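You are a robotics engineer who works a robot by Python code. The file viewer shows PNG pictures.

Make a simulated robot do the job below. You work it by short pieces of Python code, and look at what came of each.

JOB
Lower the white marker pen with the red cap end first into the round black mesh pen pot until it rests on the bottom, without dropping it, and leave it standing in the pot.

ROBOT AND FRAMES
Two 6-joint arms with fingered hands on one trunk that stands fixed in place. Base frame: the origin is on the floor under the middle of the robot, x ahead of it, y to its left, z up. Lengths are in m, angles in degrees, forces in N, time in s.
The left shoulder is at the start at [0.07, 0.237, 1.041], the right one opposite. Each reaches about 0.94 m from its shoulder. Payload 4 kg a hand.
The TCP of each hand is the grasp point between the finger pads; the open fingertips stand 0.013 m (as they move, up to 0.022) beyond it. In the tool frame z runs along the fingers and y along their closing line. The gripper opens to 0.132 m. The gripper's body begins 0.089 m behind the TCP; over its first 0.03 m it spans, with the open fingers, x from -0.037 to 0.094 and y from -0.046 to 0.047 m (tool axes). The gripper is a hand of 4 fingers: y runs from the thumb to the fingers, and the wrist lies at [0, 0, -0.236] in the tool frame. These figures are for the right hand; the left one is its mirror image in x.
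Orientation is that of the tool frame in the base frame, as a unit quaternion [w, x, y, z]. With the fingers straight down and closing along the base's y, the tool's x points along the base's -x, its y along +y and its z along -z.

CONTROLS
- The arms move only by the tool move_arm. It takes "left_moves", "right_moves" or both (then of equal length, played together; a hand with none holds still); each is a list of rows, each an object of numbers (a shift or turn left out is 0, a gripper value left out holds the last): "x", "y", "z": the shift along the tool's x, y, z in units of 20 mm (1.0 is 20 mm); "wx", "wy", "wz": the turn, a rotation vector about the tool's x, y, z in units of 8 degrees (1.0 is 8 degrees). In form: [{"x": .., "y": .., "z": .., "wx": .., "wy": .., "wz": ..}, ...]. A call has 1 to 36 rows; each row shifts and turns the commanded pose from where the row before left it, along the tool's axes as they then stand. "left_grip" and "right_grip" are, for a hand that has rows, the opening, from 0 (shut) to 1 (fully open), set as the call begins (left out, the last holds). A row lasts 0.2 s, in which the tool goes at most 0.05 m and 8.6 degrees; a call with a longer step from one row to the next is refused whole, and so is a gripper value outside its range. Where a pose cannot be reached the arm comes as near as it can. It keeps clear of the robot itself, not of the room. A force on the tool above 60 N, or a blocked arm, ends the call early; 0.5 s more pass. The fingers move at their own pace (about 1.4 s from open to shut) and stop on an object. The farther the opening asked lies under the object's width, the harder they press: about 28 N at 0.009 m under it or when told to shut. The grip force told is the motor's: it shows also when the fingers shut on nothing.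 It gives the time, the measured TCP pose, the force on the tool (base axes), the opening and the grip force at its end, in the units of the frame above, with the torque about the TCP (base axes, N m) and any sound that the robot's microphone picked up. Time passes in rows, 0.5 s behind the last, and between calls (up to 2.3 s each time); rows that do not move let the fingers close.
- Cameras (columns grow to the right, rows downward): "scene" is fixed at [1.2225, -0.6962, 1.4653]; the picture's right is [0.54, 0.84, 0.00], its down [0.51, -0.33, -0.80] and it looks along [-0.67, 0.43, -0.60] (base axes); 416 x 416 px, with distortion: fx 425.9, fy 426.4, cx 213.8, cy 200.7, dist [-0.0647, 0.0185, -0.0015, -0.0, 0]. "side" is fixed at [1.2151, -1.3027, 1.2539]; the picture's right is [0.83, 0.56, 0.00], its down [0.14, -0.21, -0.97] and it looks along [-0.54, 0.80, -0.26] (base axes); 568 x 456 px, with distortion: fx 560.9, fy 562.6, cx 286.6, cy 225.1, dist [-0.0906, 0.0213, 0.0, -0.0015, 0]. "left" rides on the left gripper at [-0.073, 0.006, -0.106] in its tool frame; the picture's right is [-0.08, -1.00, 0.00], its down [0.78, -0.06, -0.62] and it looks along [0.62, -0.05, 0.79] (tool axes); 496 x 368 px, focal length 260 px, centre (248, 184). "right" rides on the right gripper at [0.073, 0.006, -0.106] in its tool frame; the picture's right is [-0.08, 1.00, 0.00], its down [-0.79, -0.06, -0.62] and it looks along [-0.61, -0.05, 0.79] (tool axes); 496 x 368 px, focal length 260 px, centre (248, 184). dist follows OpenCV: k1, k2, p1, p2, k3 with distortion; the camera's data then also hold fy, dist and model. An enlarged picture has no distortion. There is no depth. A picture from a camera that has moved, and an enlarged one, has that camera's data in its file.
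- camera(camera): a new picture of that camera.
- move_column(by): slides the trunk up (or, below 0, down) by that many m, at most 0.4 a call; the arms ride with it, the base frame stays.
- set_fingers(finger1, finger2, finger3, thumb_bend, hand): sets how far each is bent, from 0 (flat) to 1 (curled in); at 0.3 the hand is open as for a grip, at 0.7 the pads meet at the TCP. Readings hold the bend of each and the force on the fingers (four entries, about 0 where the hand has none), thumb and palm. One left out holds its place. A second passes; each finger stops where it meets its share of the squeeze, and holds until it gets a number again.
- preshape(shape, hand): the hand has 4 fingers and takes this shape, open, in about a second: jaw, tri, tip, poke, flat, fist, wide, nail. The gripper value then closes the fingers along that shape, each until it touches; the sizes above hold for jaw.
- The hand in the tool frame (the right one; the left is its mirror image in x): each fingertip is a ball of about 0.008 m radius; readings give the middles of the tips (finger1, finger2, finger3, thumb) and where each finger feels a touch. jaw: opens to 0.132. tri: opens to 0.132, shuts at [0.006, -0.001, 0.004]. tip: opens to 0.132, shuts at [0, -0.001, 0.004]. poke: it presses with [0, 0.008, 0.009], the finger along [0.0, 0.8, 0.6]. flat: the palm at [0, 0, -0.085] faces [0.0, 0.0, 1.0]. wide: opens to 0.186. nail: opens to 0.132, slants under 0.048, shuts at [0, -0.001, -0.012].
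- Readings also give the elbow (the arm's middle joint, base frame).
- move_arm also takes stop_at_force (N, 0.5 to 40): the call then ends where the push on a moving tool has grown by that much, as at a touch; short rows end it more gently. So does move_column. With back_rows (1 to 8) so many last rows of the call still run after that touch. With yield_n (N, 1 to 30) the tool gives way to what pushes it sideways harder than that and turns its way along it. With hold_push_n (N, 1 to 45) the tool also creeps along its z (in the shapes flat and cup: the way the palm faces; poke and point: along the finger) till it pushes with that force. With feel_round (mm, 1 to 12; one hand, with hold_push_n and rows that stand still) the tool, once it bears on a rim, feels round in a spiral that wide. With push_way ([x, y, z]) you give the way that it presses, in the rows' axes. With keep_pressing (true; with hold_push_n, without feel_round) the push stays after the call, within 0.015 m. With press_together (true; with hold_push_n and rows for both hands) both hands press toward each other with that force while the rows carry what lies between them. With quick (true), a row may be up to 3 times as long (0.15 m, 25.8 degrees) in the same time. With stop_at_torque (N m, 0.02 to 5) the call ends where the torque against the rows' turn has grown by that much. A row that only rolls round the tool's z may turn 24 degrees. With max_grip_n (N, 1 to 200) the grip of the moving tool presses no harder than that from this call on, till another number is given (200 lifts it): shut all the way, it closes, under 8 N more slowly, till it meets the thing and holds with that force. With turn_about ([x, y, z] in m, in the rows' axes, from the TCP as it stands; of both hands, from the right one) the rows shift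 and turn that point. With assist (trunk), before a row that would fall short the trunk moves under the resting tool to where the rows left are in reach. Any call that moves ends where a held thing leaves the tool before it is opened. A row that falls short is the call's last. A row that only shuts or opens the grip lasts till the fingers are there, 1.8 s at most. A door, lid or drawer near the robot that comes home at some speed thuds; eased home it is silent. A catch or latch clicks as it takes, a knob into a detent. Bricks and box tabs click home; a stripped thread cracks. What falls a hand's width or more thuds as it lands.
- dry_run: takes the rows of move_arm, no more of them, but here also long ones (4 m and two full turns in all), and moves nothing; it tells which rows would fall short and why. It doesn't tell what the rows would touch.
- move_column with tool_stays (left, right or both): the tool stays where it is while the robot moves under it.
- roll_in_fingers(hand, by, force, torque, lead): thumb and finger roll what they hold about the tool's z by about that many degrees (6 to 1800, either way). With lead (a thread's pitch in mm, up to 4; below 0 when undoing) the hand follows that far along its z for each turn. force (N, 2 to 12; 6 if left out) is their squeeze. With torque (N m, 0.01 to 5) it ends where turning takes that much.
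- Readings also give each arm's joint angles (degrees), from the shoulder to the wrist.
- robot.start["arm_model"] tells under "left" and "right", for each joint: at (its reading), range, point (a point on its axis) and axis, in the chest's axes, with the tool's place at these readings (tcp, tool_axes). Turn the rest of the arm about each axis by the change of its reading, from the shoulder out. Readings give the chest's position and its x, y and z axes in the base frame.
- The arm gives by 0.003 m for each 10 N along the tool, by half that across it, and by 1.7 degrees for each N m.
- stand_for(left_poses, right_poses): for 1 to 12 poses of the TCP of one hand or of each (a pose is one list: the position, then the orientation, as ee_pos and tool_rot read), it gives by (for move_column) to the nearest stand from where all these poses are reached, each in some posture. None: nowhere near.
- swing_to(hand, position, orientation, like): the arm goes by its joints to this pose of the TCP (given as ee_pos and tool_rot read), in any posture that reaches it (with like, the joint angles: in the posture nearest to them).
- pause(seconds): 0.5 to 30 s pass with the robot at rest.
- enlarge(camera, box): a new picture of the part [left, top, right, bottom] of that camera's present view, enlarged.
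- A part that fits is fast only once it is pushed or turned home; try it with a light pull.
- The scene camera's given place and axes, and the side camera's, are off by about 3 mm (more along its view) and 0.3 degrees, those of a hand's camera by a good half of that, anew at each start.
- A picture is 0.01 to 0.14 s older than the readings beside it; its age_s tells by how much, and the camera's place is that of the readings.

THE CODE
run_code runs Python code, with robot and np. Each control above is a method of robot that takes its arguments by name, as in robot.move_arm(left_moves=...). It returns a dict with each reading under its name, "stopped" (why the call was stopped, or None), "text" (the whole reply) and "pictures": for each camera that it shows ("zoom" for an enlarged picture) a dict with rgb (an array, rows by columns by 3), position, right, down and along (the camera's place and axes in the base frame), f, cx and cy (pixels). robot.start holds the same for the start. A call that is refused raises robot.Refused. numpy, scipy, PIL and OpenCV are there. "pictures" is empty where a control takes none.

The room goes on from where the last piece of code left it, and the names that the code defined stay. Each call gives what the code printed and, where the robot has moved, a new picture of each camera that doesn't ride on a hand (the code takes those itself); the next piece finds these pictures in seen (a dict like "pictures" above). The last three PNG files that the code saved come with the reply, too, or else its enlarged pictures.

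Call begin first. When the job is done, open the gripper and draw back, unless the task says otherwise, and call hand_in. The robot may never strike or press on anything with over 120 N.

Request:
begin()

```text
The code runs in /workdir/runs/start0.
clock: 0.0
left_ee_pos: [0.435, 0.37, 0.994]
left_tool_rot: [0.001, 0.0, 1.0, -0.001]
left_ft_force: [0.3, 0.2, 0.6]
left_ft_torque: [0.03, 0.02, 0.02]
left_opening: 0.1319
left_finger_force: 0.1
left_shape: jaw
left_bend: [0.3, 0.3, 0.3, 0.3]
left_finger forces: [0.1, 0.1, 0.0, 0.0, 0.0, 0.0]
left_fingertips: [[-0.0229, 0.0738, 0.0043], [0.0005, 0.0734, 0.0051], [0.0233, 0.0745, 0.0053], [0.0005, -0.0757, 0.0036]]
left_joint angles: [-2.5, 146.7, 0.0, 114.5, -36.4, 67.2, -75.8]
left_elbow: [0.1146, 0.4369, 1.3389]
right_ee_pos: [0.3962, -0.5315, 1.0654]
right_tool_rot: [0.0, 0.0, 1.0, 0.001]
right_ft_force: [0.2, 0.1, 1.1]
right_ft_torque: [0.0, -0.01, -0.02]
right_opening: 0.1318
right_finger_force: 0.1
right_shape: jaw
right_bend: [0.3, 0.3, 0.3, 0.3]
right_finger forces: [0.0, 0.0, 0.1, 0.0, 0.0, 0.0]
right_fingertips: [[0.0232, 0.0741, 0.0047], [-0.0001, 0.0738, 0.0051], [-0.0234, 0.0741, 0.0053], [0.0, -0.0751, 0.004]]
right_joint angles: [12.1, 122.4, 0.0, 96.7, -56.6, 98.5, 95.7]
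right_elbow: [0.0578, -0.5401, 1.233]
trunk travel left (down, up): [-0.523, 0.417]
chest position: [0.0004, -0.0003, 1.0395]
chest axes: [[1.0, 0.0002, -0.0002], [-0.0002, 1.0, 0.0], [0.0002, 0.0, 1.0]]
at 0 s; pictures: scene, side
```

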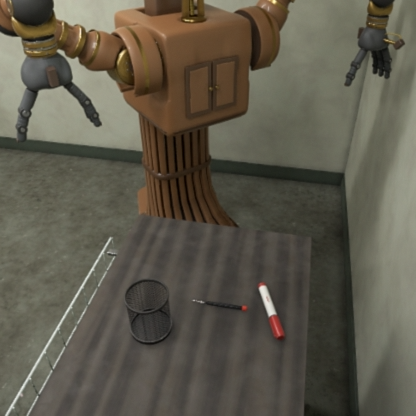

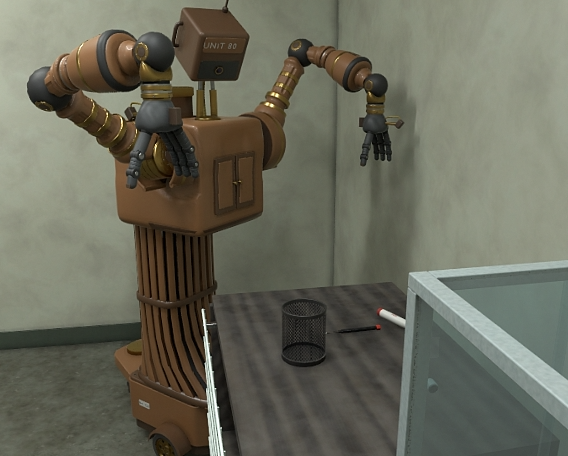

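```python
from PIL import Image
import cv2
print(robot.start.keys())
for k,v in robot.start['pictures'].items():
    print(k,{a:b for a,b in v.items() if a!='rgb'})
print(robot.start['arm_model'])
r=robot.enlarge(camera='scene',box=[110,240,310,380]); Image.fromarray(r['pictures']['zoom']['rgb']).save('z1.png'); Z1=r['pictures']['zoom']
r=robot.enlarge(camera='side',box=[260,270,460,410]); Image.fromarray(r['pictures']['zoom']['rgb']).save('z2.png'); Z2=r['pictures']['zoom']
a=robot.camera(camera='left')['pictures']['left'];b=robot.camera(camera='right')['pictures']['right']
Image.fromarray(np.hstack([a['rgb'],b['rgb']])).save('h.png')
for z in (Z1,Z2): print({a:b for a,b in z.items() if a!='rgb'}, z['rgb'].shape)
```

```text
dict_keys(['stopped', 'text', 'clock', 'left_ee_pos', 'left_tool_rot', 'left_ft_force', 'left_ft_torque', 'left_opening', 'left_finger_force', 'left_shape', 'left_bend', 'left_finger forces', 'left_fingertips', 'left_joint angles', 'left_elbow', 'right_ee_pos', 'right_tool_rot', 'right_ft_force', 'right_ft_torque', 'right_opening', 'right_finger_force', 'right_shape', 'right_bend', 'right_finger forces', 'right_fingertips', 'right_joint angles', 'right_elbow', 'trunk travel left (down, up)', 'chest position', 'chest axes', 'pictures', 'arm_model'])
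scene {'position': array([ 1.2225, -0.6962,  1.4653]), 'right': array([0.5444, 0.8389, 0.    ]), 'down': array([ 0.5074, -0.3293, -0.7963]), 'along': array([-0.668 ,  0.4335, -0.6049]), 'f': 425.9, 'cx': 213.8, 'cy': 200.7, 'fy': 426.4, 'dist': array([-0.0647,  0.0185, -0.0015, -0.    ,  0.    ]), 'model': 'radial', 'age_s': 0.038}
right {'position': array([ 0.3252, -0.526 ,  1.172 ]), 'right': array([ 0.0772,  0.997 , -0.001 ]), 'down': array([ 0.7854, -0.0602,  0.6161]), 'along': array([ 0.6141, -0.0485, -0.7877]), 'f': 260.3, 'cx': 248.0, 'cy': 184.0, 'age_s': 0.041}
left {'position': array([0.508 , 0.3763, 1.0994]), 'right': array([ 0.0773, -0.997 ,  0.0027]), 'down': array([-0.7853, -0.0592,  0.6162]), 'along': array([-0.6142, -0.0498, -0.7876]), 'f': 260.3, 'cx': 248.0, 'cy': 184.0, 'age_s': 0.038}
side {'position': array([ 1.2151, -1.3027,  1.2539]), 'right': array([0.8295, 0.5586, 0.    ]), 'down': array([ 0.1439, -0.2137, -0.9662]), 'along': array([-0.5397,  0.8015, -0.2577]), 'f': 560.9, 'cx': 286.6, 'cy': 225.1, 'fy': 562.6, 'dist': array([-0.0906,  0.0213,  0.    , -0.0015,  0.    ]), 'model': 'radial', 'age_s': 0.04}
{'left': {'at': [-2.53, 146.68, 0.0, 114.47, -36.38, 67.17, -75.78], 'range': [[-66.0, 170.0], [-23.0, 147.0], [0.0, 0.0], [2.0, 144.0], [-164.0, 164.0], [-115.0, 115.0], [-172.0, 172.0]], 'point': [[0.0697, 0.1638, 0.0003], [0.0697, 0.2367, 0.0003], [0.0737, 0.2958, 0.09], [0.1141, 0.4336, 0.2981], [0.2259, 0.4244, 0.2791], [0.4336, 0.3716, 0.1895], [0.4337, 0.3714, 0.1345]], 'axis': [[0.0, -1.0, 0.0], [0.999, 0.0, -0.0439], [0.0, 0.0, 0.0], [-0.0241, 0.8356, -0.5489], [-0.8941, 0.2275, 0.3857], [0.2458, 0.9693, -0.0021], [-0.0019, 0.0026, 1.0]], 'slides': [False, False, False, False, False, False, False], 'tcp': [0.434, 0.3709, -0.0468], 'tool_axes':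 [[-1.0, 0.0001, -0.0019], [0.0001, 1.0, -0.0026], [0.0019, -0.0026, -1.0]]}, 'right': {'at': [12.14, 122.37, 0.0, 96.71, -56.6, 98.49, 95.71], 'range': [[-66.0, 170.0], [-23.0, 147.0], [0.0, 0.0], [2.0, 144.0], [-164.0, 164.0], [-115.0, 115.0], [-172.0, 172.0]], 'point': [[0.0697, -0.1638, 0.0003], [0.0697, -0.2367, 0.0003], [0.0576, -0.3275, 0.0565], [0.0599, -0.5394, 0.1944], [0.1675, -0.5549, 0.2276], [0.3961, -0.5319, 0.262], [0.3962, -0.5319, 0.207]], 'axis': [[0.0, -1.0, 0.0], [-0.9776, 0.0, -0.2106], [0.0, 0.0, 0.0], [-0.1779, 0.5354, 0.8257], [0.9841, 0.0987, 0.148], [-0.0998, 0.995, 0.0], [0.0004, 0.0, -1.0]], 'slides': [False, False, False, False, False, False, False], 'tcp': [0.3962, -0.5319, 0.0257], 'tool_axes': [[-1.0, -0.0002, -0.0004], [-0.0002, 1.0, 0.0], [0.0004, 0.0, -1.0]]}}
{'position': array([ 1.2225, -0.6962,  1.4653]), 'right': array([0.5444, 0.8389, 0.    ]), 'down': array([ 0.5074, -0.3293, -0.7963]), 'along': array([-0.668 ,  0.4335, -0.6049]), 'f': 871.8, 'cx': 215.8, 'cy': -18.7, 'age_s': 0.038} (416, 416, 3)
{'position': array([ 1.2151, -1.3027,  1.2539]), 'right': array([0.8295, 0.5586, 0.    ]), 'down': array([ 0.1439, -0.2137, -0.9662]), 'along': array([-0.5397,  0.8015, -0.2577]), 'f': 1563.0, 'cx': 74.6, 'cy': -97.8, 'age_s': 0.04} (453, 568, 3)
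at 0 s; pictures: z1.png, z2.png, h.png
```

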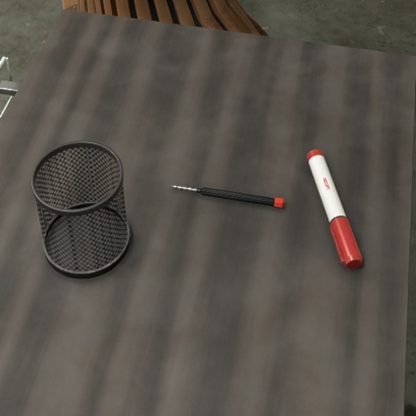

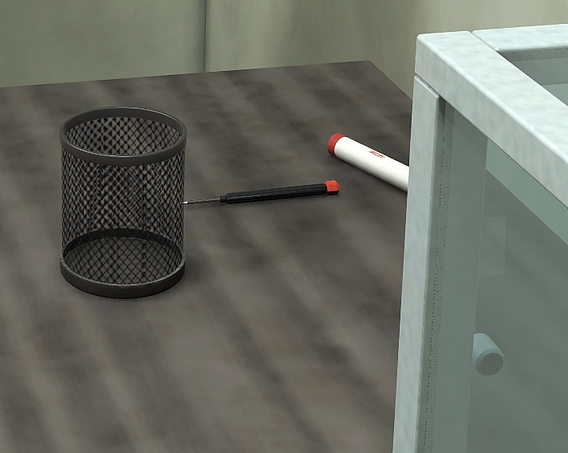

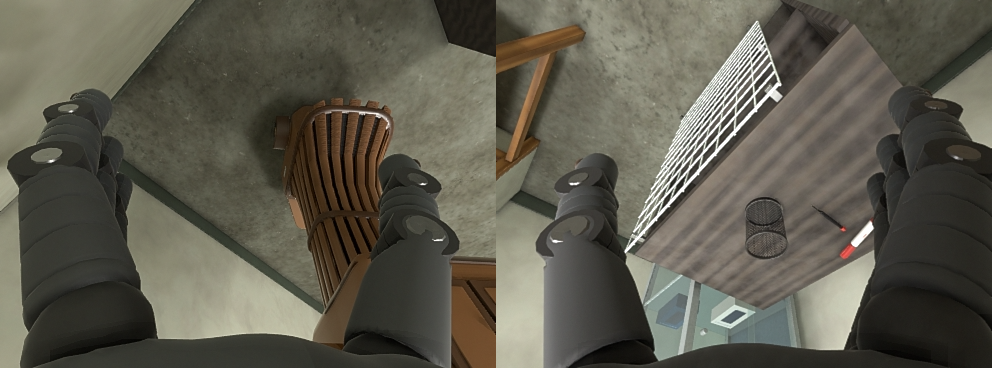

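```python
from scipy.spatial.transform import Rotation as Rot
def ray(c,u,v):
    x=(u-c['cx'])/c['f']; y=(v-c['cy'])/c.get('fy',c['f'])
    if 'dist' in c:
        p=cv2.undistortPoints(np.array([[[u,v]]],float),np.array([[c['f'],0,c['cx']],[0,c['fy'],c['cy']],[0,0,1]]),np.array(c['dist']))
        x,y=p[0,0]
    d=np.array(c['along'])+x*np.array(c['right'])+y*np.array(c['down'])
    return np.array(c['position']),d/np.linalg.norm(d)
def proj(c,P):
    d=np.array(P)-c['position']; z=d@c['along']; x=d@c['right']/z; y=d@c['down']/z
    if 'dist' in c:
        k1,k2,p1,p2,k3=c['dist']; r2=x*x+y*y; k=1+k1*r2+k2*r2*r2
        x,y=x*k+2*p1*x*y+p2*(r2+2*x*x), y*k+p1*(r2+2*y*y)+2*p2*x*y
    return np.array([c['cx']+c['f']*x,c['cy']+c.get('fy',c['f'])*y])
def tri(*rs):
    A=np.zeros((3,3));b=np.zeros(3)
    for o,d in rs:
        M=np.eye(3)-np.outer(d,d);A+=M;b+=M@o
    p=np.linalg.solve(A,b)
    return p,[float(np.linalg.norm(np.cross(p-o,d))) for o,d in rs]
def onz(c,u,v,z):
    o,d=ray(c,u,v); return o+d*(z-o[2])/d[2]
np.set_printoptions(precision=4,suppress=True)
print('pen red',tri(ray(Z1,280,203),ray(Z2,332,187)))
print('pen tip',tri(ray(Z1,172,186),ray(Z2,184,203)))
print('marker back',tri(ray(Z1,314,156),ray(Z2,335,144)))
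print('pot top',tri(ray(Z1,78,178),ray(Z2,123,133)))
print('pot bottom',tri(ray(Z1,88,238),ray(Z2,123,268)))
def zoom(cam,box,fn):
    z=robot.enlarge(camera=cam,box=box)['pictures']['zoom']; Image.fromarray(z['rgb']).save(fn); return z
Z3=zoom('scene',[236,274,306,344],'z1.png')
Z4=zoom('scene',[112,274,186,348],'z2.png')
Z5=zoom('right',[230,170,400,290],'z3.png')
```

```text
pen red (array([ 0.79  , -0.3392,  0.7649]), [0.00020563272714211814, 0.00020563272714204894])
pen tip (array([ 0.7121, -0.4177,  0.763 ]), [0.0005196488153712292, 0.0005196488153713264])
marker back (array([ 0.7624, -0.275 ,  0.7683]), [0.00029863290451881717, 0.0002986329045186948])
pot top (array([ 0.7255, -0.5202,  0.8558]), [0.0001778957795542658, 0.000177895779554273])
pot bottom (array([ 0.7222, -0.5167,  0.7601]), [0.0019908458894914473, 0.0019908458894913822])
at 0 s; pictures: z1.png, z2.png, z3.png
```

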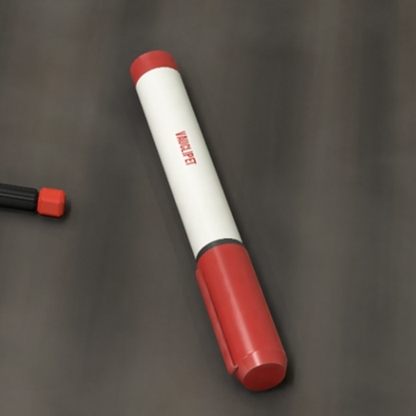

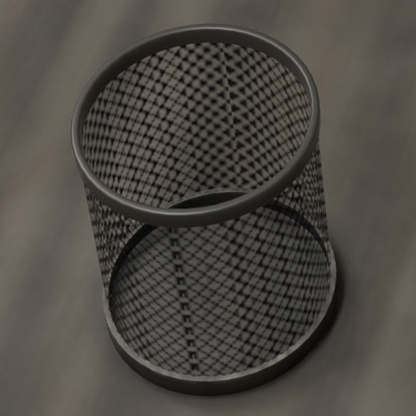

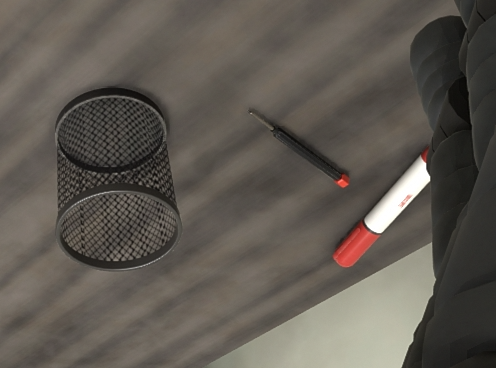

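```python
S=robot.start['pictures']['scene']; D=robot.start['pictures']['side']; R0=robot.start['pictures']['right']
print('cap end',tri(ray(Z3,264,374),ray(Z5,341,262)), onz(Z3,264,374,0.769))
print('ring',tri(ray(Z3,220,255),ray(Z5,372,228)),onz(Z3,220,255,0.769))
print('back',onz(Z3,152,66,0.768))
for uv in [(139,214),(311,238),(304,415),(40,415)]: print('table',uv,onz(S,*uv,0.759))
for uv in [(215,294),(394,282),(237,455)]: print('table side',uv,onz(D,*uv,0.759))
for uv in [(345,175),(355,300),(362,410)]: print('wall base',uv,onz(S,*uv,0.1))
for uv in [(128,250),(262,308),(355,25)]: print('table R',uv,onz(R0,*uv,0.759))
Image.fromarray(cv2.resize(R0['rgb'],None,fx=2,fy=2,interpolation=cv2.INTER_CUBIC)).save('z1.png')
Z6=zoom('right',[120,230,330,368],'z2.png')
```

```text
cap end (array([ 0.8856, -0.324 ,  0.7711]), [0.0018044915671472776, 0.0018044915671474098]) [ 0.885  -0.3249  0.769 ]
ring (array([ 0.8414, -0.306 ,  0.7713]), [0.001932552185163597, 0.001932552185163653]) [ 0.8406 -0.307   0.769 ]
back [ 0.7608 -0.2735  0.768 ]
table (139, 214) [ 0.3838 -0.3872  0.759 ]
table (311, 238) [ 0.7007 -0.0717  0.759 ]
table (304, 415) [ 1.0204 -0.3856  0.759 ]
table (40, 415) [ 0.7821 -0.7576  0.759 ]
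table side (215, 294) [ 0.389  -0.3771  0.759 ]
table side (394, 282) [ 0.707  -0.0688  0.759 ]
table side (237, 455) [ 0.7987 -0.8047  0.759 ]
wall base (345, 175) [-0.0772  1.0534  0.1   ]
wall base (355, 300) [0.5923 0.4012 0.1   ]
wall base (362, 410) [0.9256 0.0732 0.1   ]
table R (128, 250) [ 0.8342 -0.8686  0.759 ]
table R (262, 308) [ 1.1544 -0.5457  0.759 ]
table R (355, 25) [ 0.3841 -0.3848  0.759 ]
at 0 s; pictures: z1.png, z2.png
```

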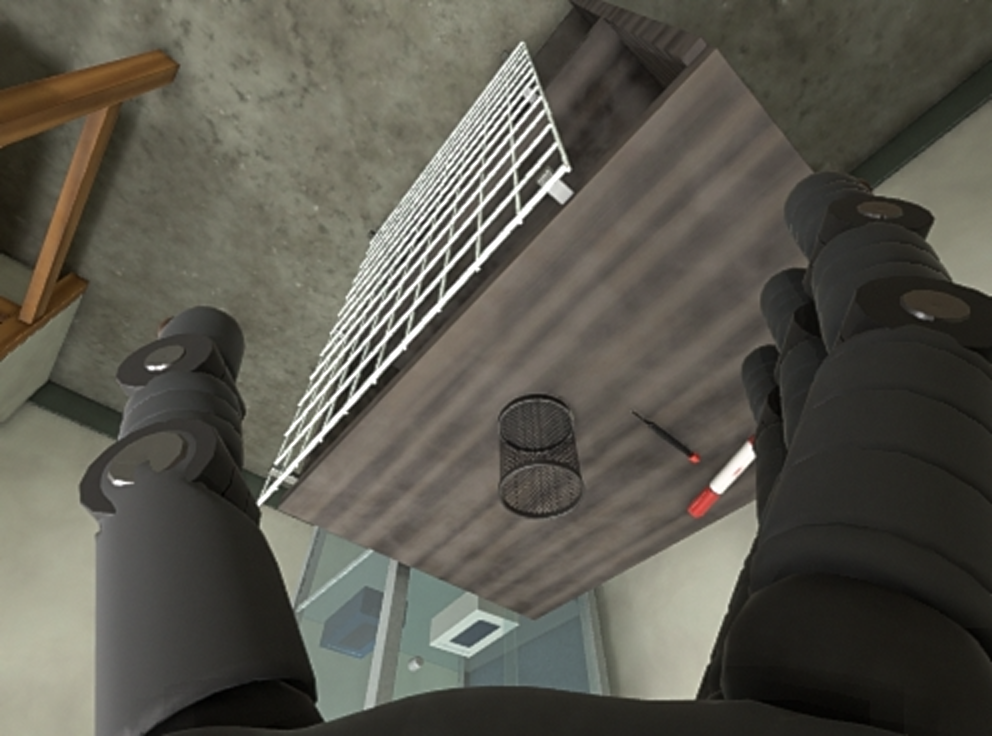

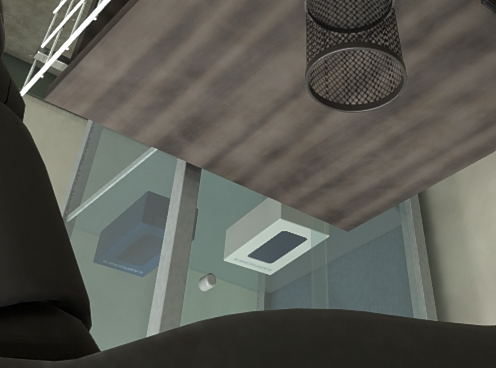

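```python
def show(r,keys=('ee_pos','tool_rot','ft_force','ft_torque','opening','finger_force','bend','finger forces','fingertips','joint angles','elbow')):
    print('stopped:',r.get('stopped'),'clock',r.get('clock'))
    for k in keys: print('  ',k,r.get('right_'+k))
ims=[]
for sh in ('tri','tip'):
    r=robot.preshape(shape=sh,hand='right'); show(r,('opening','bend','fingertips'))
    r=robot.move_arm(right_moves=[{}],right_grip=0.16); show(r,('opening','bend','fingertips'))
    z=robot.enlarge(camera='side',box=[105,90,215,200])['pictures']['zoom']['rgb']
    h=robot.camera(camera='right')['pictures']['right']['rgb']
    ims.append(np.hstack([cv2.resize(z,(460,368)),h]))
print(r['text'])
Image.fromarray(np.vstack(ims)).save('z1.png')
```

```text
stopped: None clock 0.9
   opening 0.1319
   bend [0.3, 0.3, 0.06, 0.28]
   fingertips [[0.0232, 0.0741, 0.0047], [-0.0001, 0.0738, 0.0051], [-0.0223, 0.0985, -0.0089], [0.0002, -0.0756, 0.0042]]
stopped: None clock 3.8
   opening 0.0222
   bend [0.64, 0.64, 0.02, 0.63]
   fingertips [[0.0232, 0.0182, 0.0048], [-0.0001, 0.0178, 0.0054], [-0.0224, 0.1022, -0.0124], [0.0007, -0.0202, 0.0033]]
stopped: None clock 4.7
   opening 0.132
   bend [0.04, 0.31, 0.01, 0.32]
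   fingertips [[0.0231, 0.0984, -0.0088], [0.0002, 0.073, 0.0061], [-0.0224, 0.1022, -0.0124], [0.0004, -0.0726, 0.0051]]
stopped: None clock 7.6
   opening 0.0228
   bend [0.05, 0.64, 0.0, 0.63]
   fingertips [[0.0228, 0.0981, -0.008], [0.0003, 0.0176, 0.0054], [-0.0234, 0.103, -0.0124], [-0.0003, -0.0199, 0.003]]
clock: 7.6
left_ee_pos: [0.435, 0.37, 0.994]
left_tool_rot: [0.001, 0.0, 1.0, -0.001]
left_ft_force: [-0.7, -0.5, -0.6]
left_mean force: [-0.21, 0.22, -0.04]
left_ft_torque: [-0.03, -0.01, -0.03]
left_opening: 0.1319
left_finger_force: 0.1
left_shape: jaw
left_bend: [0.3, 0.3, 0.3, 0.3]
left_finger forces: [0.1, 0.0, 0.1, 0.1, 0.0, 0.1]
left_fingertips: [[-0.0229, 0.0738, 0.0043], [0.0005, 0.0734, 0.0051], [0.0233, 0.0745, 0.0053], [0.0005, -0.0757, 0.0036]]
left_joint angles: [-2.5, 146.7, 0.0, 114.5, -36.4, 67.2, -75.8]
left_elbow: [0.1146, 0.4369, 1.3389]
right_ee_pos: [0.3962, -0.5315, 1.0654]
right_tool_rot: [0.0, 0.0, 1.0, 0.001]
right_ft_force: [1.7, -0.4, -0.1]
right_mean force: [0.03, -0.07, 0.07]
right_ft_torque: [0.04, 0.0, -0.01]
right_opening: 0.0228
right_finger_force: 0.1
right_shape: tip
right_bend: [0.05, 0.64, 0.0, 0.63]
right_finger forces: [0.1, 0.0, 0.0, 0.0, 0.1, 0.0]
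right_fingertips: [[0.0228, 0.0981, -0.008], [0.0003, 0.0176, 0.0054], [-0.0234, 0.103, -0.0124], [-0.0003, -0.0199, 0.003]]
right_joint angles: [12.1, 122.4, 0.0, 96.7, -56.6, 98.5, 95.7]
right_elbow: [0.0578, -0.5401, 1.233]
right joints allow a turn about the tool's z of: [70.0, -260.0]
trunk travel left (down, up): [-0.523, 0.417]
chest position: [0.0004, -0.0003, 1.0395]
chest axes: [[1.0, 0.0002, -0.0002], [-0.0002, 1.0, 0.0], [0.0002, 0.0, 1.0]]
at 8 s; pictures: scene, side, z1.png
```

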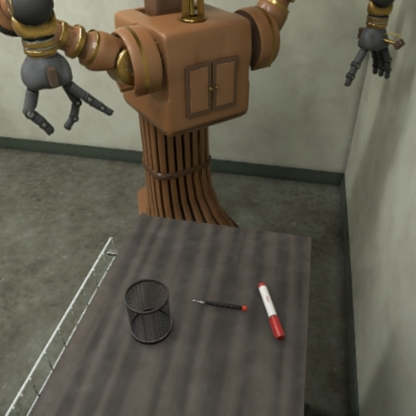

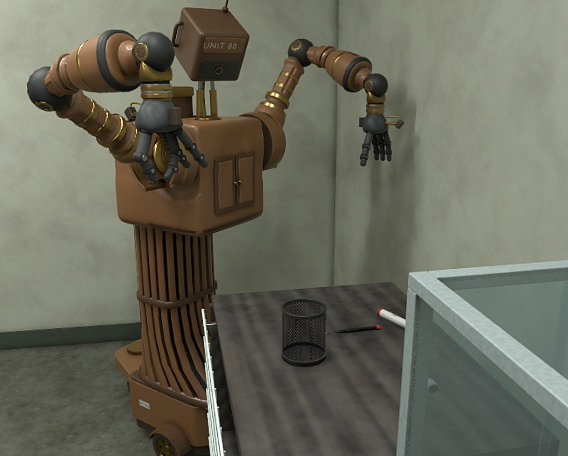

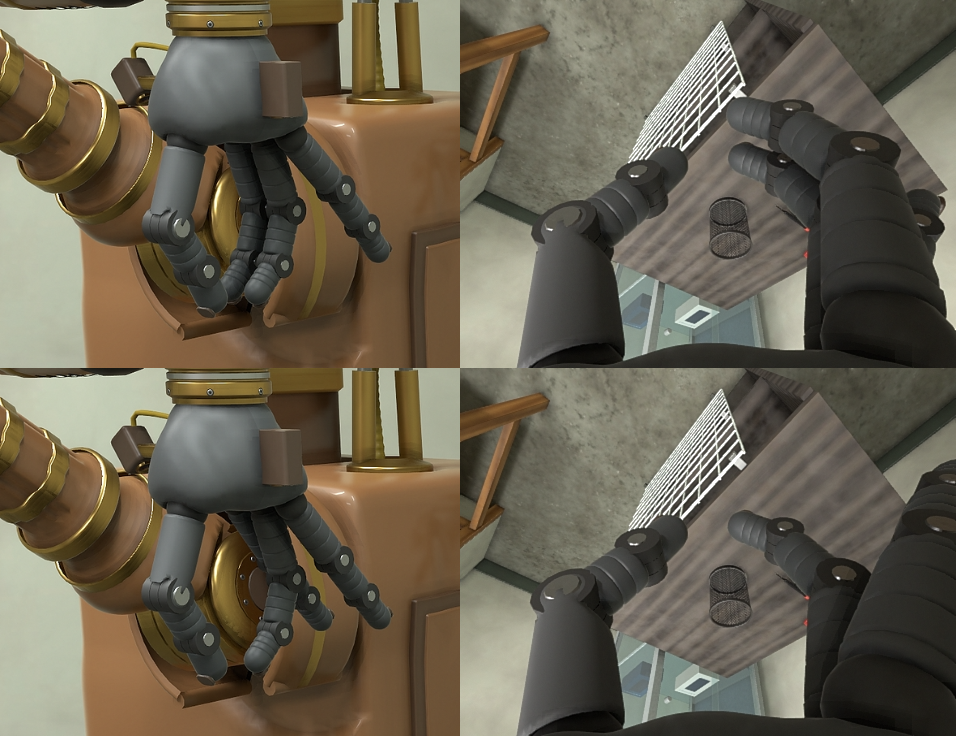

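```python
last=r
def q2R(q): return Rot.from_quat([q[1],q[2],q[3],q[0]]).as_matrix()
def R2q(R):
    x,y,z,w=Rot.from_matrix(R).as_quat(); return [float(w),float(x),float(y),float(z)]
def pose(r=None):
    r=r or last
    return np.array(r['right_ee_pos'],float),q2R(r['right_tool_rot'])
def mkrows(p0,R0_,p1,R1,step=0.02,ang=6,n=None):
    rv=Rot.from_matrix(R0_.T@R1).as_rotvec()
    if n is None: n=max(1,int(np.ceil(max(np.linalg.norm(p1-p0)/step,np.degrees(np.linalg.norm(rv))/ang))))
    rows=[];R=R0_.copy()
    for i in range(n):
        d=R.T@(p1-p0)/n/0.02; w=np.degrees(rv)/n/8
        rows.append(dict(x=float(d[0]),y=float(d[1]),z=float(d[2]),wx=float(w[0]),wy=float(w[1]),wz=float(w[2])))
        R=R@Rot.from_rotvec(rv/n).as_matrix()
    return rows
def go(p1,R1=None,step=0.02,ang=6,still=0,**kw):
    global last
    p0,R0_=pose()
    if R1 is None: R1=R0_
    rows=mkrows(p0,R0_,np.array(p1,float),R1,step,ang)+[{}]*still
    for i in range(0,len(rows),36):
        last=robot.move_arm(right_moves=rows[i:i+36],**kw)
        if last['stopped']: break
    return last
def Rpick(yaw,th):
    h=np.array([np.cos(np.radians(yaw)),np.sin(np.radians(yaw)),0]);up=np.array([0,0,1.]);t=np.radians(th)
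    z=np.sin(t)*h-np.cos(t)*up; x=np.cos(t)*h+np.sin(t)*up
    return np.column_stack([x,np.cross(z,x),z])
def Rins(yaw,el):
    h=np.array([np.cos(np.radians(yaw)),np.sin(np.radians(yaw)),0]);up=np.array([0,0,1.]);t=np.radians(el)
    z=np.cos(t)*h-np.sin(t)*up; x=-np.sin(t)*h-np.cos(t)*up
    return np.column_stack([x,np.cross(z,x),z])
Rp=Rpick(-22.5,30)
poses=[[0.775,-0.279,0.772]+R2q(Rp),[0.775,-0.279,0.95]+R2q(Rp),[0.725,-0.52,1.03]+R2q(Rins(-23,30)),[0.725,-0.52,0.875]+R2q(Rins(-23,30))]
print(robot.stand_for(right_poses=poses)['text'])
p0,R0_=pose()
P1=np.array([0.60,-0.45,1.03]); R1=Rpick(-112,0)
R1=Rot.from_euler('z',80,degrees=True).as_matrix()@R0_
R1=Rot.from_rotvec(np.radians(20)*np.array([0.383,0.924,0])*-1).as_matrix()@R1
P2=np.array([0.775,-0.279,0.92])
rows=mkrows(p0,R0_,P1,R1,n=8)+mkrows(P1,R1,P2,Rp,n=8)+mkrows(P2,Rp,np.array([0.775,-0.279,0.772]),Rp,n=4)
print(robot.dry_run(right_moves=rows)['text'])
```

```text
by: 0.0
right hand would fall short: row 7, 8, 9, 10, 11, 12, 13, 14, 15, 16, 17, 18, 19, 20 (row 7: joint 2 at its end (1 is at the shoulder); short by 0.026 m and 9.0 degrees; another posture of the arm reaches the last pose; with assist the robot looks for a place from which the rows are in reach)
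right fingertips at the last pose, as now bent (base frame): [[0.753, -0.377, 0.791], [0.771, -0.298, 0.768], [0.712, -0.365, 0.771], [0.784, -0.262, 0.769]]
at 8 s; pictures: scene, side
```

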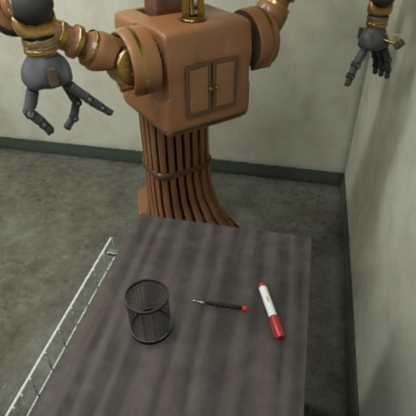

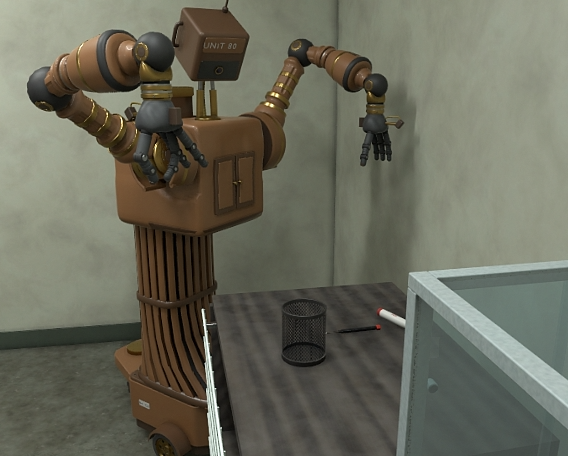

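```python
from scipy.optimize import least_squares
AM=robot.start['arm_model']['right']
def fk(q,chest=np.array([0.0004,-0.0003,1.0395]),pts=False):
    R=np.eye(3);t=np.zeros(3);P=[]
    for i in range(7):
        a=np.array(AM['axis'][i]);p=np.array(AM['point'][i]);P.append(R@p+t+chest)
        if np.linalg.norm(a)<.5: continue
        Ri=Rot.from_rotvec(a/np.linalg.norm(a)*np.radians(q[i]-AM['at'][i])).as_matrix()
        t=t+R@(p-Ri@p);R=R@Ri
    out=(R@np.array(AM['tcp'])+t+chest, R@np.array(AM['tool_axes']).T)
    return out+(np.array(P),) if pts else out
idx=[0,1,3,4,5,6];rng=np.array(AM['range'])[idx]
def full(x):
    q=np.zeros(7);q[idx]=x;return q
def ik(p,R,q0,dz=0):
    ch=np.array([0.0004,-0.0003,1.0395+dz])
    def f(x):
        a,b=fk(full(x),ch);return np.r_[(a-p)*5,Rot.from_matrix(R.T@b).as_rotvec()]
    s=least_squares(f,np.clip(np.array(q0,float)[idx],rng[:,0]+.01,rng[:,1]-.01),bounds=(rng[:,0],rng[:,1]))
    return full(s.x),np.linalg.norm(s.fun)
def allik(p,R,dz=0,n=25):
    out=[];rs=np.random.RandomState(0)
    for i in range(n):
        q,e=ik(np.array(p),R,full(rs.uniform(rng[:,0],rng[:,1])),dz)
        if e<2e-3 and not any(np.abs(q-o).max()<2 for o in out): out.append(q)
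    return out
for name,p,R in [('pick',[0.775,-0.279,0.772],Rp),('above',[0.775,-0.279,0.92],Rp),('overpot',[0.725,-0.52,1.02],Rins(-23,30)),('inpot',[0.725,-0.52,0.875],Rins(-23,30))]:
    for q in allik(p,R): print(name,q.round(0),'elbow',fk(q,pts=True)[2][3].round(3))
```

```text
pick [ 48.  -0.   0.  73. -11. -93. 109.] elbow [ 0.358 -0.235  0.825]
above [  63.   -0.    0.   72.  -12. -107.  106.] elbow [ 0.403 -0.235  0.904]
overpot [ 50.  35.   0.  95.  14. -88. -74.] elbow [ 0.317 -0.44   0.875]
overpot [-26. 146.   0.  95.  59. -23.   8.] elbow [ 0.229 -0.44   1.291]
inpot [ 31.  36.   0.  97.  13. -72. -67.] elbow [ 0.248 -0.446  0.808]
inpot [-43. 144.   0.  97.  21. -29.  48.] elbow [ 0.291 -0.446  1.232]
at 8 s; pictures: none, as the robot has not moved
```

```python
for dz in (0.1,0.15,0.2):
  print('dz',dz)
  for name,p,R in [('pick',[0.775,-0.279,0.772],Rp),('above',[0.775,-0.279,0.95],Rp),('overpot',[0.725,-0.52,1.02],Rins(-23,30)),('inpot',[0.725,-0.52,0.875],Rins(-23,30))]:
    for q in allik(p,R,dz,n=14): print('  ',name,q.round(0),'elbow',fk(q,np.array([0,0,1.0395+dz]),pts=True)[2][3].round(3))
```

```text
dz 0.1
   pick [ 42.  -0.   0.  67. -12. -81. 112.] elbow [ 0.332 -0.234  0.894]
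   above [  55.   -0.    0.   74.  -12. -101.  108.] elbow [ 0.382 -0.234  0.961]
   overpot [ 37.  36.   0.  97.  14. -77. -69.] elbow [ 0.267 -0.448  0.926]
   overpot [-37. 144.   0.  97.  31. -26.  37.] elbow [ 0.269 -0.448  1.353]
   inpot [ 23.  33.   0.  92.   9. -60. -64.] elbow [ 0.215 -0.431  0.874]
dz 0.15
   pick [ 40.  -0.   0.  62. -12. -74. 113.] elbow [ 0.325 -0.235  0.936]
   above [ 51.  -0.   0.  74. -11. -96. 109.] elbow [ 0.366 -0.234  0.987]
   overpot [ 31.  36.   0.  97.  13. -71. -67.] elbow [ 0.246 -0.445  0.956]
   overpot [-43. 144.   0.  97.  20. -29.  49.] elbow [ 0.293 -0.445  1.38 ]
   inpot [ 20.  31.   0.  88.   6. -53. -63.] elbow [ 0.204 -0.419  0.91 ]
dz 0.2
   pick [ 40.  -0.   0.  54. -12. -66. 115.] elbow [ 0.323 -0.235  0.984]
   above [ 47.  -0.   0.  72. -11. -91. 110.] elbow [ 0.352 -0.234  1.016]
   overpot [ 26.  34.   0.  95.  11. -65. -65.] elbow [ 0.228 -0.439  0.988]
   overpot [-51. 146.   0.  95.  12. -32.  59.] elbow [ 0.318 -0.439  1.403]
   inpot [ 18.  28.   0.  83.   3. -46. -63.] elbow [ 0.198 -0.406  0.949]
at 8 s; pictures: none, as the robot has not moved
```

```python
last=robot.move_column(by=0.17); show(last,('ee_pos','joint angles')); print(last['chest position'],last['left_ee_pos'])
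DZ=last['chest position'][2]-1.0395; CH=np.array(last['chest position'])
q0=np.array(last['right_joint angles'])
Pv=np.array([0.74,-0.30,1.05])
q1,e=ik(Pv,Rp,[50,0,0,74,-11,-96,109],DZ); print(q1.round(1),e)
for s in np.linspace(0,1,11):
    p,R,P=fk(q0+(q1-q0)*s,CH,True); print(round(s,1),p.round(2),'elbow',P[3].round(2),'wrist',P[5].round(2))
```

```text
stopped: None clock 10.2
   ee_pos [0.3969, -0.5319, 1.2361]
   joint angles [12.0, 122.8, 0.0, 96.4, -56.2, 98.5, 95.4]
[-0.0, -0.0004, 1.2083] [0.4348, 0.3713, 1.162]
[  53.9    2.4    0.    83.8   -9.4 -109.2  105.6] 2.7674791331574583e-15
0.0 [ 0.4  -0.53  1.24] elbow [ 0.06 -0.54  1.4 ] wrist [ 0.4  -0.53  1.47]
0.1 [ 0.49 -0.5   1.23] elbow [ 0.06 -0.57  1.34] wrist [ 0.39 -0.57  1.44]
0.2 [ 0.57 -0.48  1.28] elbow [ 0.08 -0.59  1.27] wrist [ 0.4  -0.6   1.39]
0.3 [ 0.62 -0.49  1.34] elbow [ 0.11 -0.59  1.2 ] wrist [ 0.42 -0.61  1.34]
0.4 [ 0.66 -0.54  1.39] elbow [ 0.14 -0.58  1.14] wrist [ 0.45 -0.6   1.3 ]
0.5 [ 0.68 -0.6   1.39] elbow [ 0.19 -0.56  1.09] wrist [ 0.48 -0.58  1.26]
0.6 [ 0.7  -0.65  1.34] elbow [ 0.23 -0.51  1.05] wrist [ 0.52 -0.54  1.23]
0.7 [ 0.73 -0.65  1.25] elbow [ 0.28 -0.46  1.02] wrist [ 0.56 -0.49  1.22]
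0.8 [ 0.76 -0.58  1.16] elbow [ 0.32 -0.4   1.01] wrist [ 0.59 -0.42  1.21]
0.9 [ 0.77 -0.45  1.08] elbow [ 0.35 -0.33  1.01] wrist [ 0.62 -0.34  1.23]
1.0 [ 0.74 -0.3   1.05] elbow [ 0.38 -0.25  1.02] wrist [ 0.63 -0.25  1.25]
at 10 s; pictures: scene, side
```

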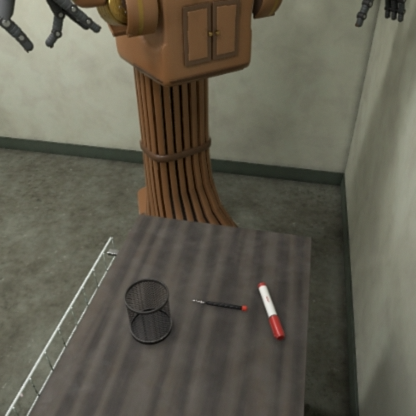

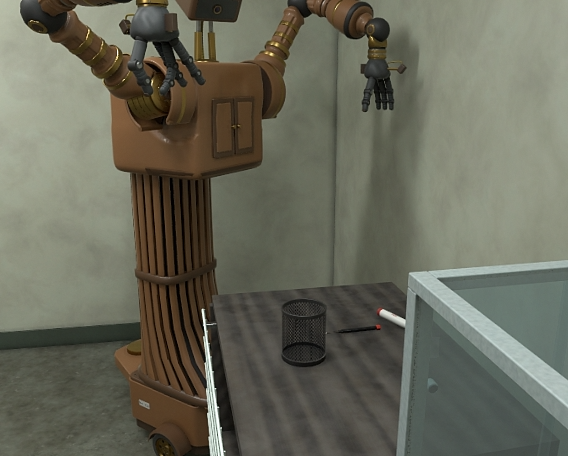

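```python
for s in (0.35,0.7,1.0):
    q=q0+(q1-q0)*s; p,R=fk(q,CH)
    try:
        last=robot.swing_to(hand='right',position=[float(v) for v in p],orientation=R2q(R),like=[float(v) for v in q])
    except robot.Refused as e:
        print('refused',s,e); break
    show(last,('ee_pos','tool_rot','joint angles','elbow','ft_force'))
    if last['stopped']: break
H1=robot.camera(camera='right')['pictures']['right']; Image.fromarray(H1['rgb']).save('z1.png')
```

```text
refused 0.35 it found no way there; nothing moved
at 10 s; pictures: scene, side, z1.png
```

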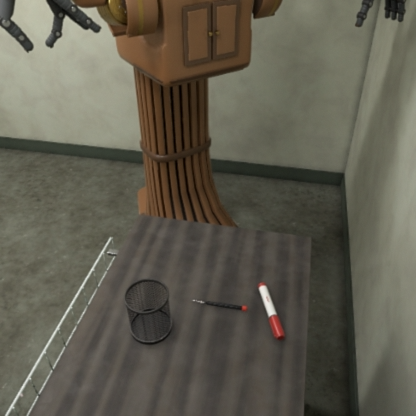

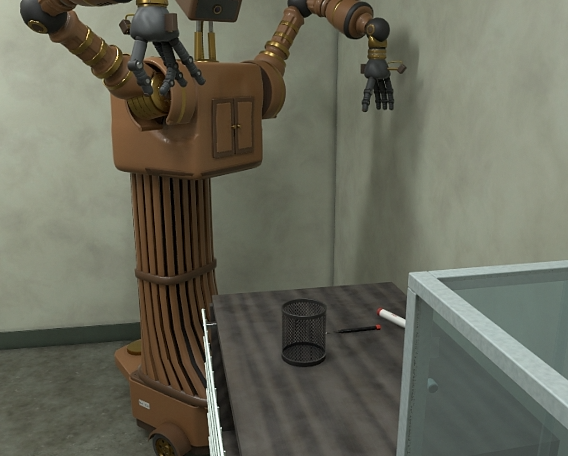

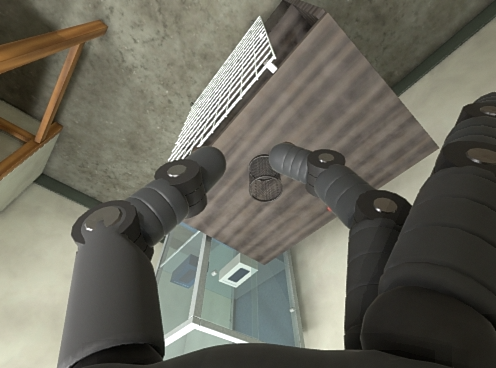

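```python
def jrows(qa,qb,n):
    rows=[];pa,Ra=fk(qa,CH)
    for s in np.linspace(0,1,n+1)[1:]:
        pb,Rb=fk(qa+(qb-qa)*s,CH); rows+=mkrows(pa,Ra,pb,Rb,n=1); pa,Ra=pb,Rb
    return rows
try:
    last=robot.swing_to(hand='right',position=[float(v) for v in Pv],orientation=R2q(Rp),like=[float(v) for v in q1])
    show(last,('ee_pos','tool_rot','joint angles','elbow','ft_force'))
except robot.Refused as e:
    print('refused',e)
    print(robot.dry_run(right_moves=jrows(q0,q1,36))['text'])
```

```text
stopped: None clock 23.8
   ee_pos [0.7416, -0.3007, 1.0507]
   tool_rot [0.05, 0.947, -0.188, 0.254]
   joint angles [53.5, 2.4, 0.0, 83.9, -9.3, -108.9, 105.6]
   elbow [0.3757, -0.2528, 1.0257]
   ft_force [0.2, -0.1, -0.1]
at 24 s; pictures: scene, side
```

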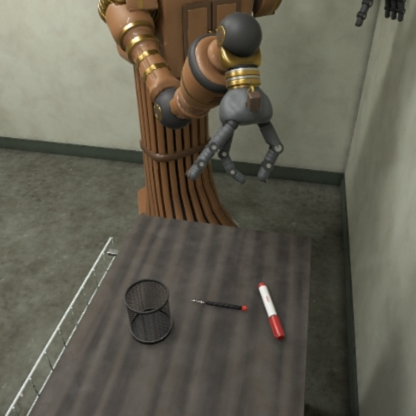

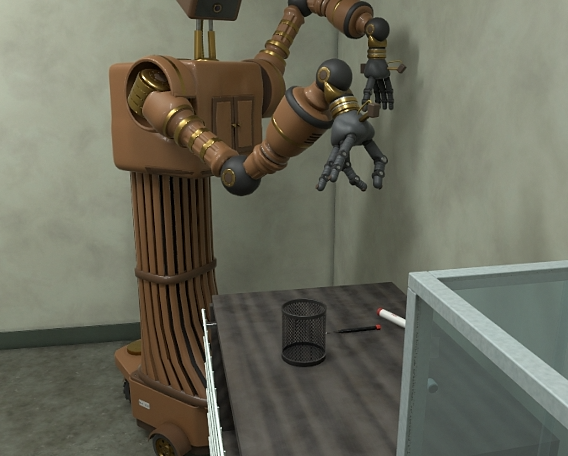

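```python
show(last,('opening','bend','shape','fingertips'))
go([0.79,-0.29,0.93],Rp,right_grip=0.6,still=2); show(last)
H1=robot.camera(camera='right')['pictures']['right']; Image.fromarray(cv2.resize(H1['rgb'],None,fx=2,fy=2,interpolation=cv2.INTER_CUBIC)).save('z1.png')
print(proj(H1,[0.761,-0.2735,0.768]),proj(H1,[0.885,-0.325,0.769]))
```

```text
stopped: None clock 23.8
   opening 0.0222
   bend [0.0, 0.64, 0.0, 0.63]
   shape tip
   fingertips [[0.023, 0.1029, -0.0121], [0.0003, 0.0176, 0.0054], [-0.0234, 0.103, -0.0124], [0.0004, -0.0202, 0.0039]]
stopped: None clock 26.2
   ee_pos [0.7907, -0.2886, 0.9284]
   tool_rot [0.05, 0.948, -0.188, 0.254]
   ft_force [0.4, 0.7, 0.2]
   ft_torque [0.04, 0.01, 0.0]
   opening 0.0778
   finger_force 0.2
   bend [0.0, 0.46, 0.0, 0.47]
   finger forces [0.0, 0.0, 0.1, 0.1, 0.0, 0.0]
   fingertips [[0.023, 0.1029, -0.0121], [0.0001, 0.0474, 0.0049], [-0.0234, 0.103, -0.0124], [-0.0003, -0.0487, 0.0043]]
   joint angles [49.4, 0.7, 0.0, 68.3, -10.2, -89.5, 109.5]
   elbow [0.3642, -0.2416, 1.0041]
[253.4588 185.2964] [245.7837  58.8535]
at 26 s; pictures: scene, side, z1.png
```

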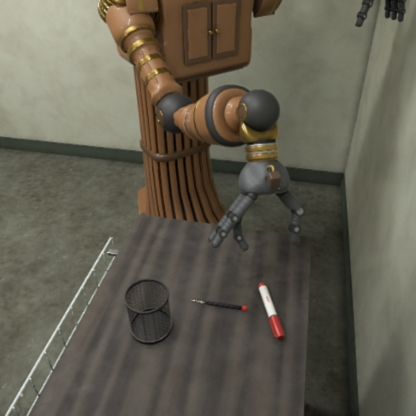

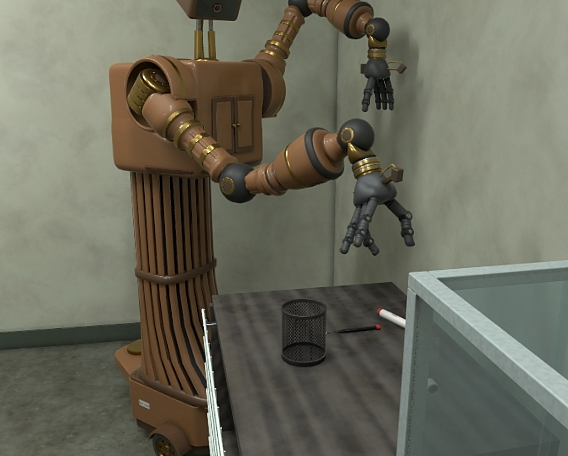

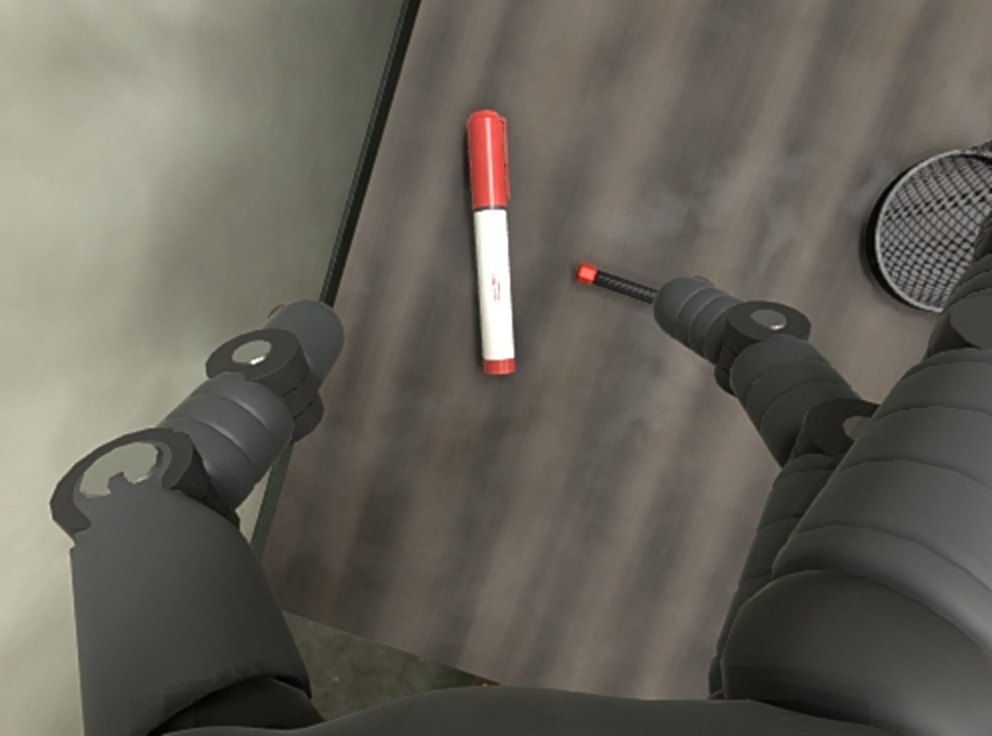

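```python
def markermask(z):
    im=z['rgb'].astype(int); R,G,B=im[...,0],im[...,1],im[...,2]
    red=(R>90)&(R>1.6*G)&(R>1.6*B); white=(R>170)&(G>170)&(B>160)
    m=cv2.morphologyEx((red|white).astype(np.uint8),cv2.MORPH_CLOSE,np.ones((9,9),np.uint8))
    n,lab,st,cen=cv2.connectedComponentsWithStats(m)
    k=1+np.argmax([ (red&(lab==i)).sum() for i in range(1,n)])
    return lab==k
def measure(z,zz):
    m=markermask(z); v,u=np.nonzero(m)
    d=z['along'][None]+((u-z['cx'])/z['f'])[:,None]*z['right'][None]+((v-z['cy'])/z['f'])[:,None]*z['down'][None]
    P=z['position']+d*((zz-z['position'][2])/d[:,2])[:,None]
    a=np.array([np.cos(np.radians(-22.5)),np.sin(np.radians(-22.5)),0]); b=np.array([-a[1],a[0],0])
    o=np.array([0.761,-0.2735,zz]); s=(P-o)@a; t=(P-o)@b
    print('s range',s.min().round(4),s.max().round(4))
    for s0 in (0.005,0.015,0.03,0.05,0.07,0.095,0.12):
        k=np.abs(s-s0)<0.001
        if k.any(): print('  s',s0,'mid %.4f width %.4f'%((t[k].min()+t[k].max())/2,t[k].max()-t[k].min()))
A1=zoom('right',[150,40,350,200],'z1.png'); measure(A1,0.769)
go([0.779,-0.282,0.83],Rp,still=2,right_grip=0.4); show(last,('ee_pos','tool_rot','opening'))
A2=zoom('right',[90,0,410,230],'z2.png'); measure(A2,0.769)
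```

```text
s range -0.0016 0.1386
  s 0.005 mid 0.0043 width 0.0171
  s 0.015 mid 0.0037 width 0.0151
  s 0.03 mid 0.0035 width 0.0154
  s 0.05 mid 0.0038 width 0.0158
  s 0.07 mid 0.0037 width 0.0161
  s 0.095 mid 0.0031 width 0.0197
  s 0.12 mid 0.0028 width 0.0204
stopped: None clock 28.3
   ee_pos [0.7756, -0.2838, 0.8331]
   tool_rot [0.05, 0.947, -0.189, 0.254]
   opening 0.0528
s range -0.0011 0.1301
  s 0.005 mid 0.0043 width 0.0170
  s 0.015 mid 0.0038 width 0.0155
  s 0.03 mid 0.0037 width 0.0153
  s 0.05 mid 0.0039 width 0.0154
  s 0.07 mid 0.0037 width 0.0158
  s 0.095 mid 0.0032 width 0.0200
  s 0.12 mid 0.0028 width 0.0205
at 28 s; pictures: scene, side, z1.png, z2.png
```

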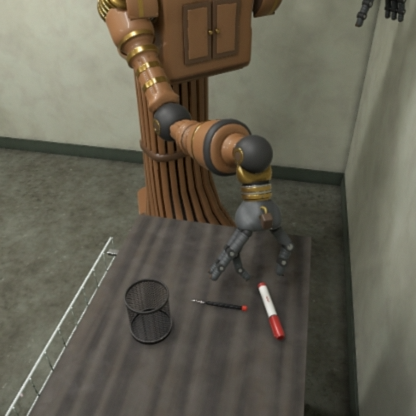

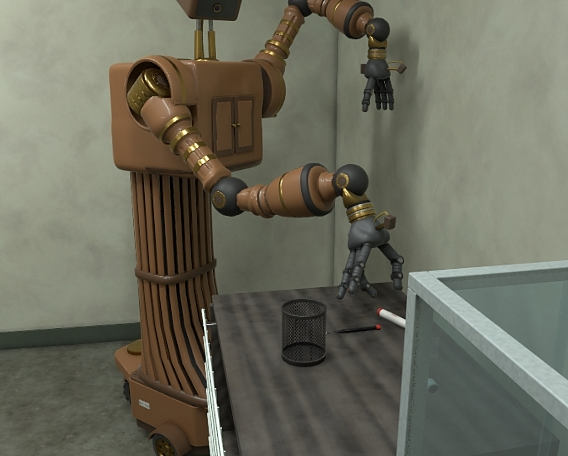

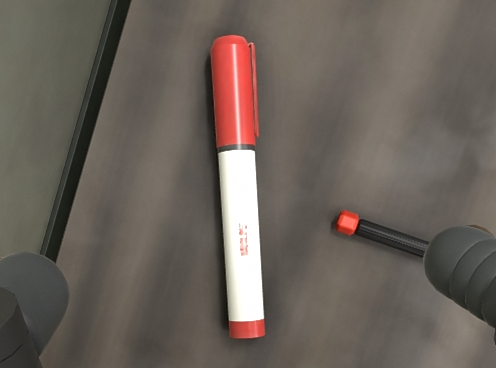

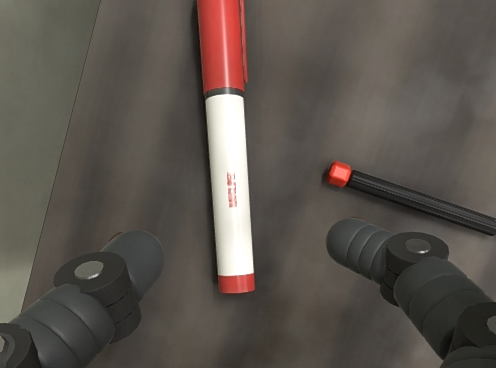

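```python
a_=np.array([np.cos(np.radians(-22.5)),np.sin(np.radians(-22.5)),0]); b_=np.array([-a_[1],a_[0],0])
G=np.array([0.761,-0.2735,0.768])+a_*0.015+b_*0.0038
PC=np.array([0,-0.001,0.0045])
Tg=G-Rp@PC; print(G,Tg)
go(Tg+[0,0,0.025],Rp,step=0.01,still=3,right_grip=0.28); show(last,('ee_pos','tool_rot','opening'))
go(Tg+[0,0,0.015],Rp,step=0.005,still=3); show(last); print('err',pose()[0]-Tg)
A3=zoom('right',[130,40,390,230],'z1.png'); measure(A3,0.769)
zoom('scene',[200,250,310,350],'z2.png');
```

```text
[ 0.7763 -0.2757  0.768 ] [ 0.7739 -0.2758  0.7719]
stopped: None clock 30.3
   ee_pos [0.776, -0.2757, 0.7965]
   tool_rot [0.05, 0.947, -0.188, 0.254]
   opening 0.0375
stopped: None clock 31.8
   ee_pos [0.7744, -0.2758, 0.7928]
   tool_rot [0.049, 0.946, -0.189, 0.257]
   ft_force [0.1, -0.1, 10.7]
   ft_torque [0.28, -0.13, 0.05]
   opening 0.0369
   finger_force 0.0
   bend [0.01, 0.59, 0.01, 0.59]
   finger forces [0.0, 0.1, 0.1, 0.1, 10.5, 0.0]
   fingertips [[0.0236, 0.1037, -0.0132], [-0.0002, 0.0259, 0.0055], [-0.0225, 0.1021, -0.0114], [-0.0005, -0.0268, 0.0027]]
   joint angles [39.7, -0.5, 0.0, 62.2, -11.9, -73.7, 113.3]
   elbow [0.3212, -0.2333, 0.9541]
err [ 0.0005 -0.      0.0209]
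s range -0.0245 0.0558
  s 0.005 mid 0.0272 width 0.0014
  s 0.015 mid 0.0240 width 0.0017
  s 0.03 mid 0.0333 width 0.0205
  s 0.05 mid 0.0331 width 0.0205
at 32 s; pictures: scene, side, z1.png, z2.png
```

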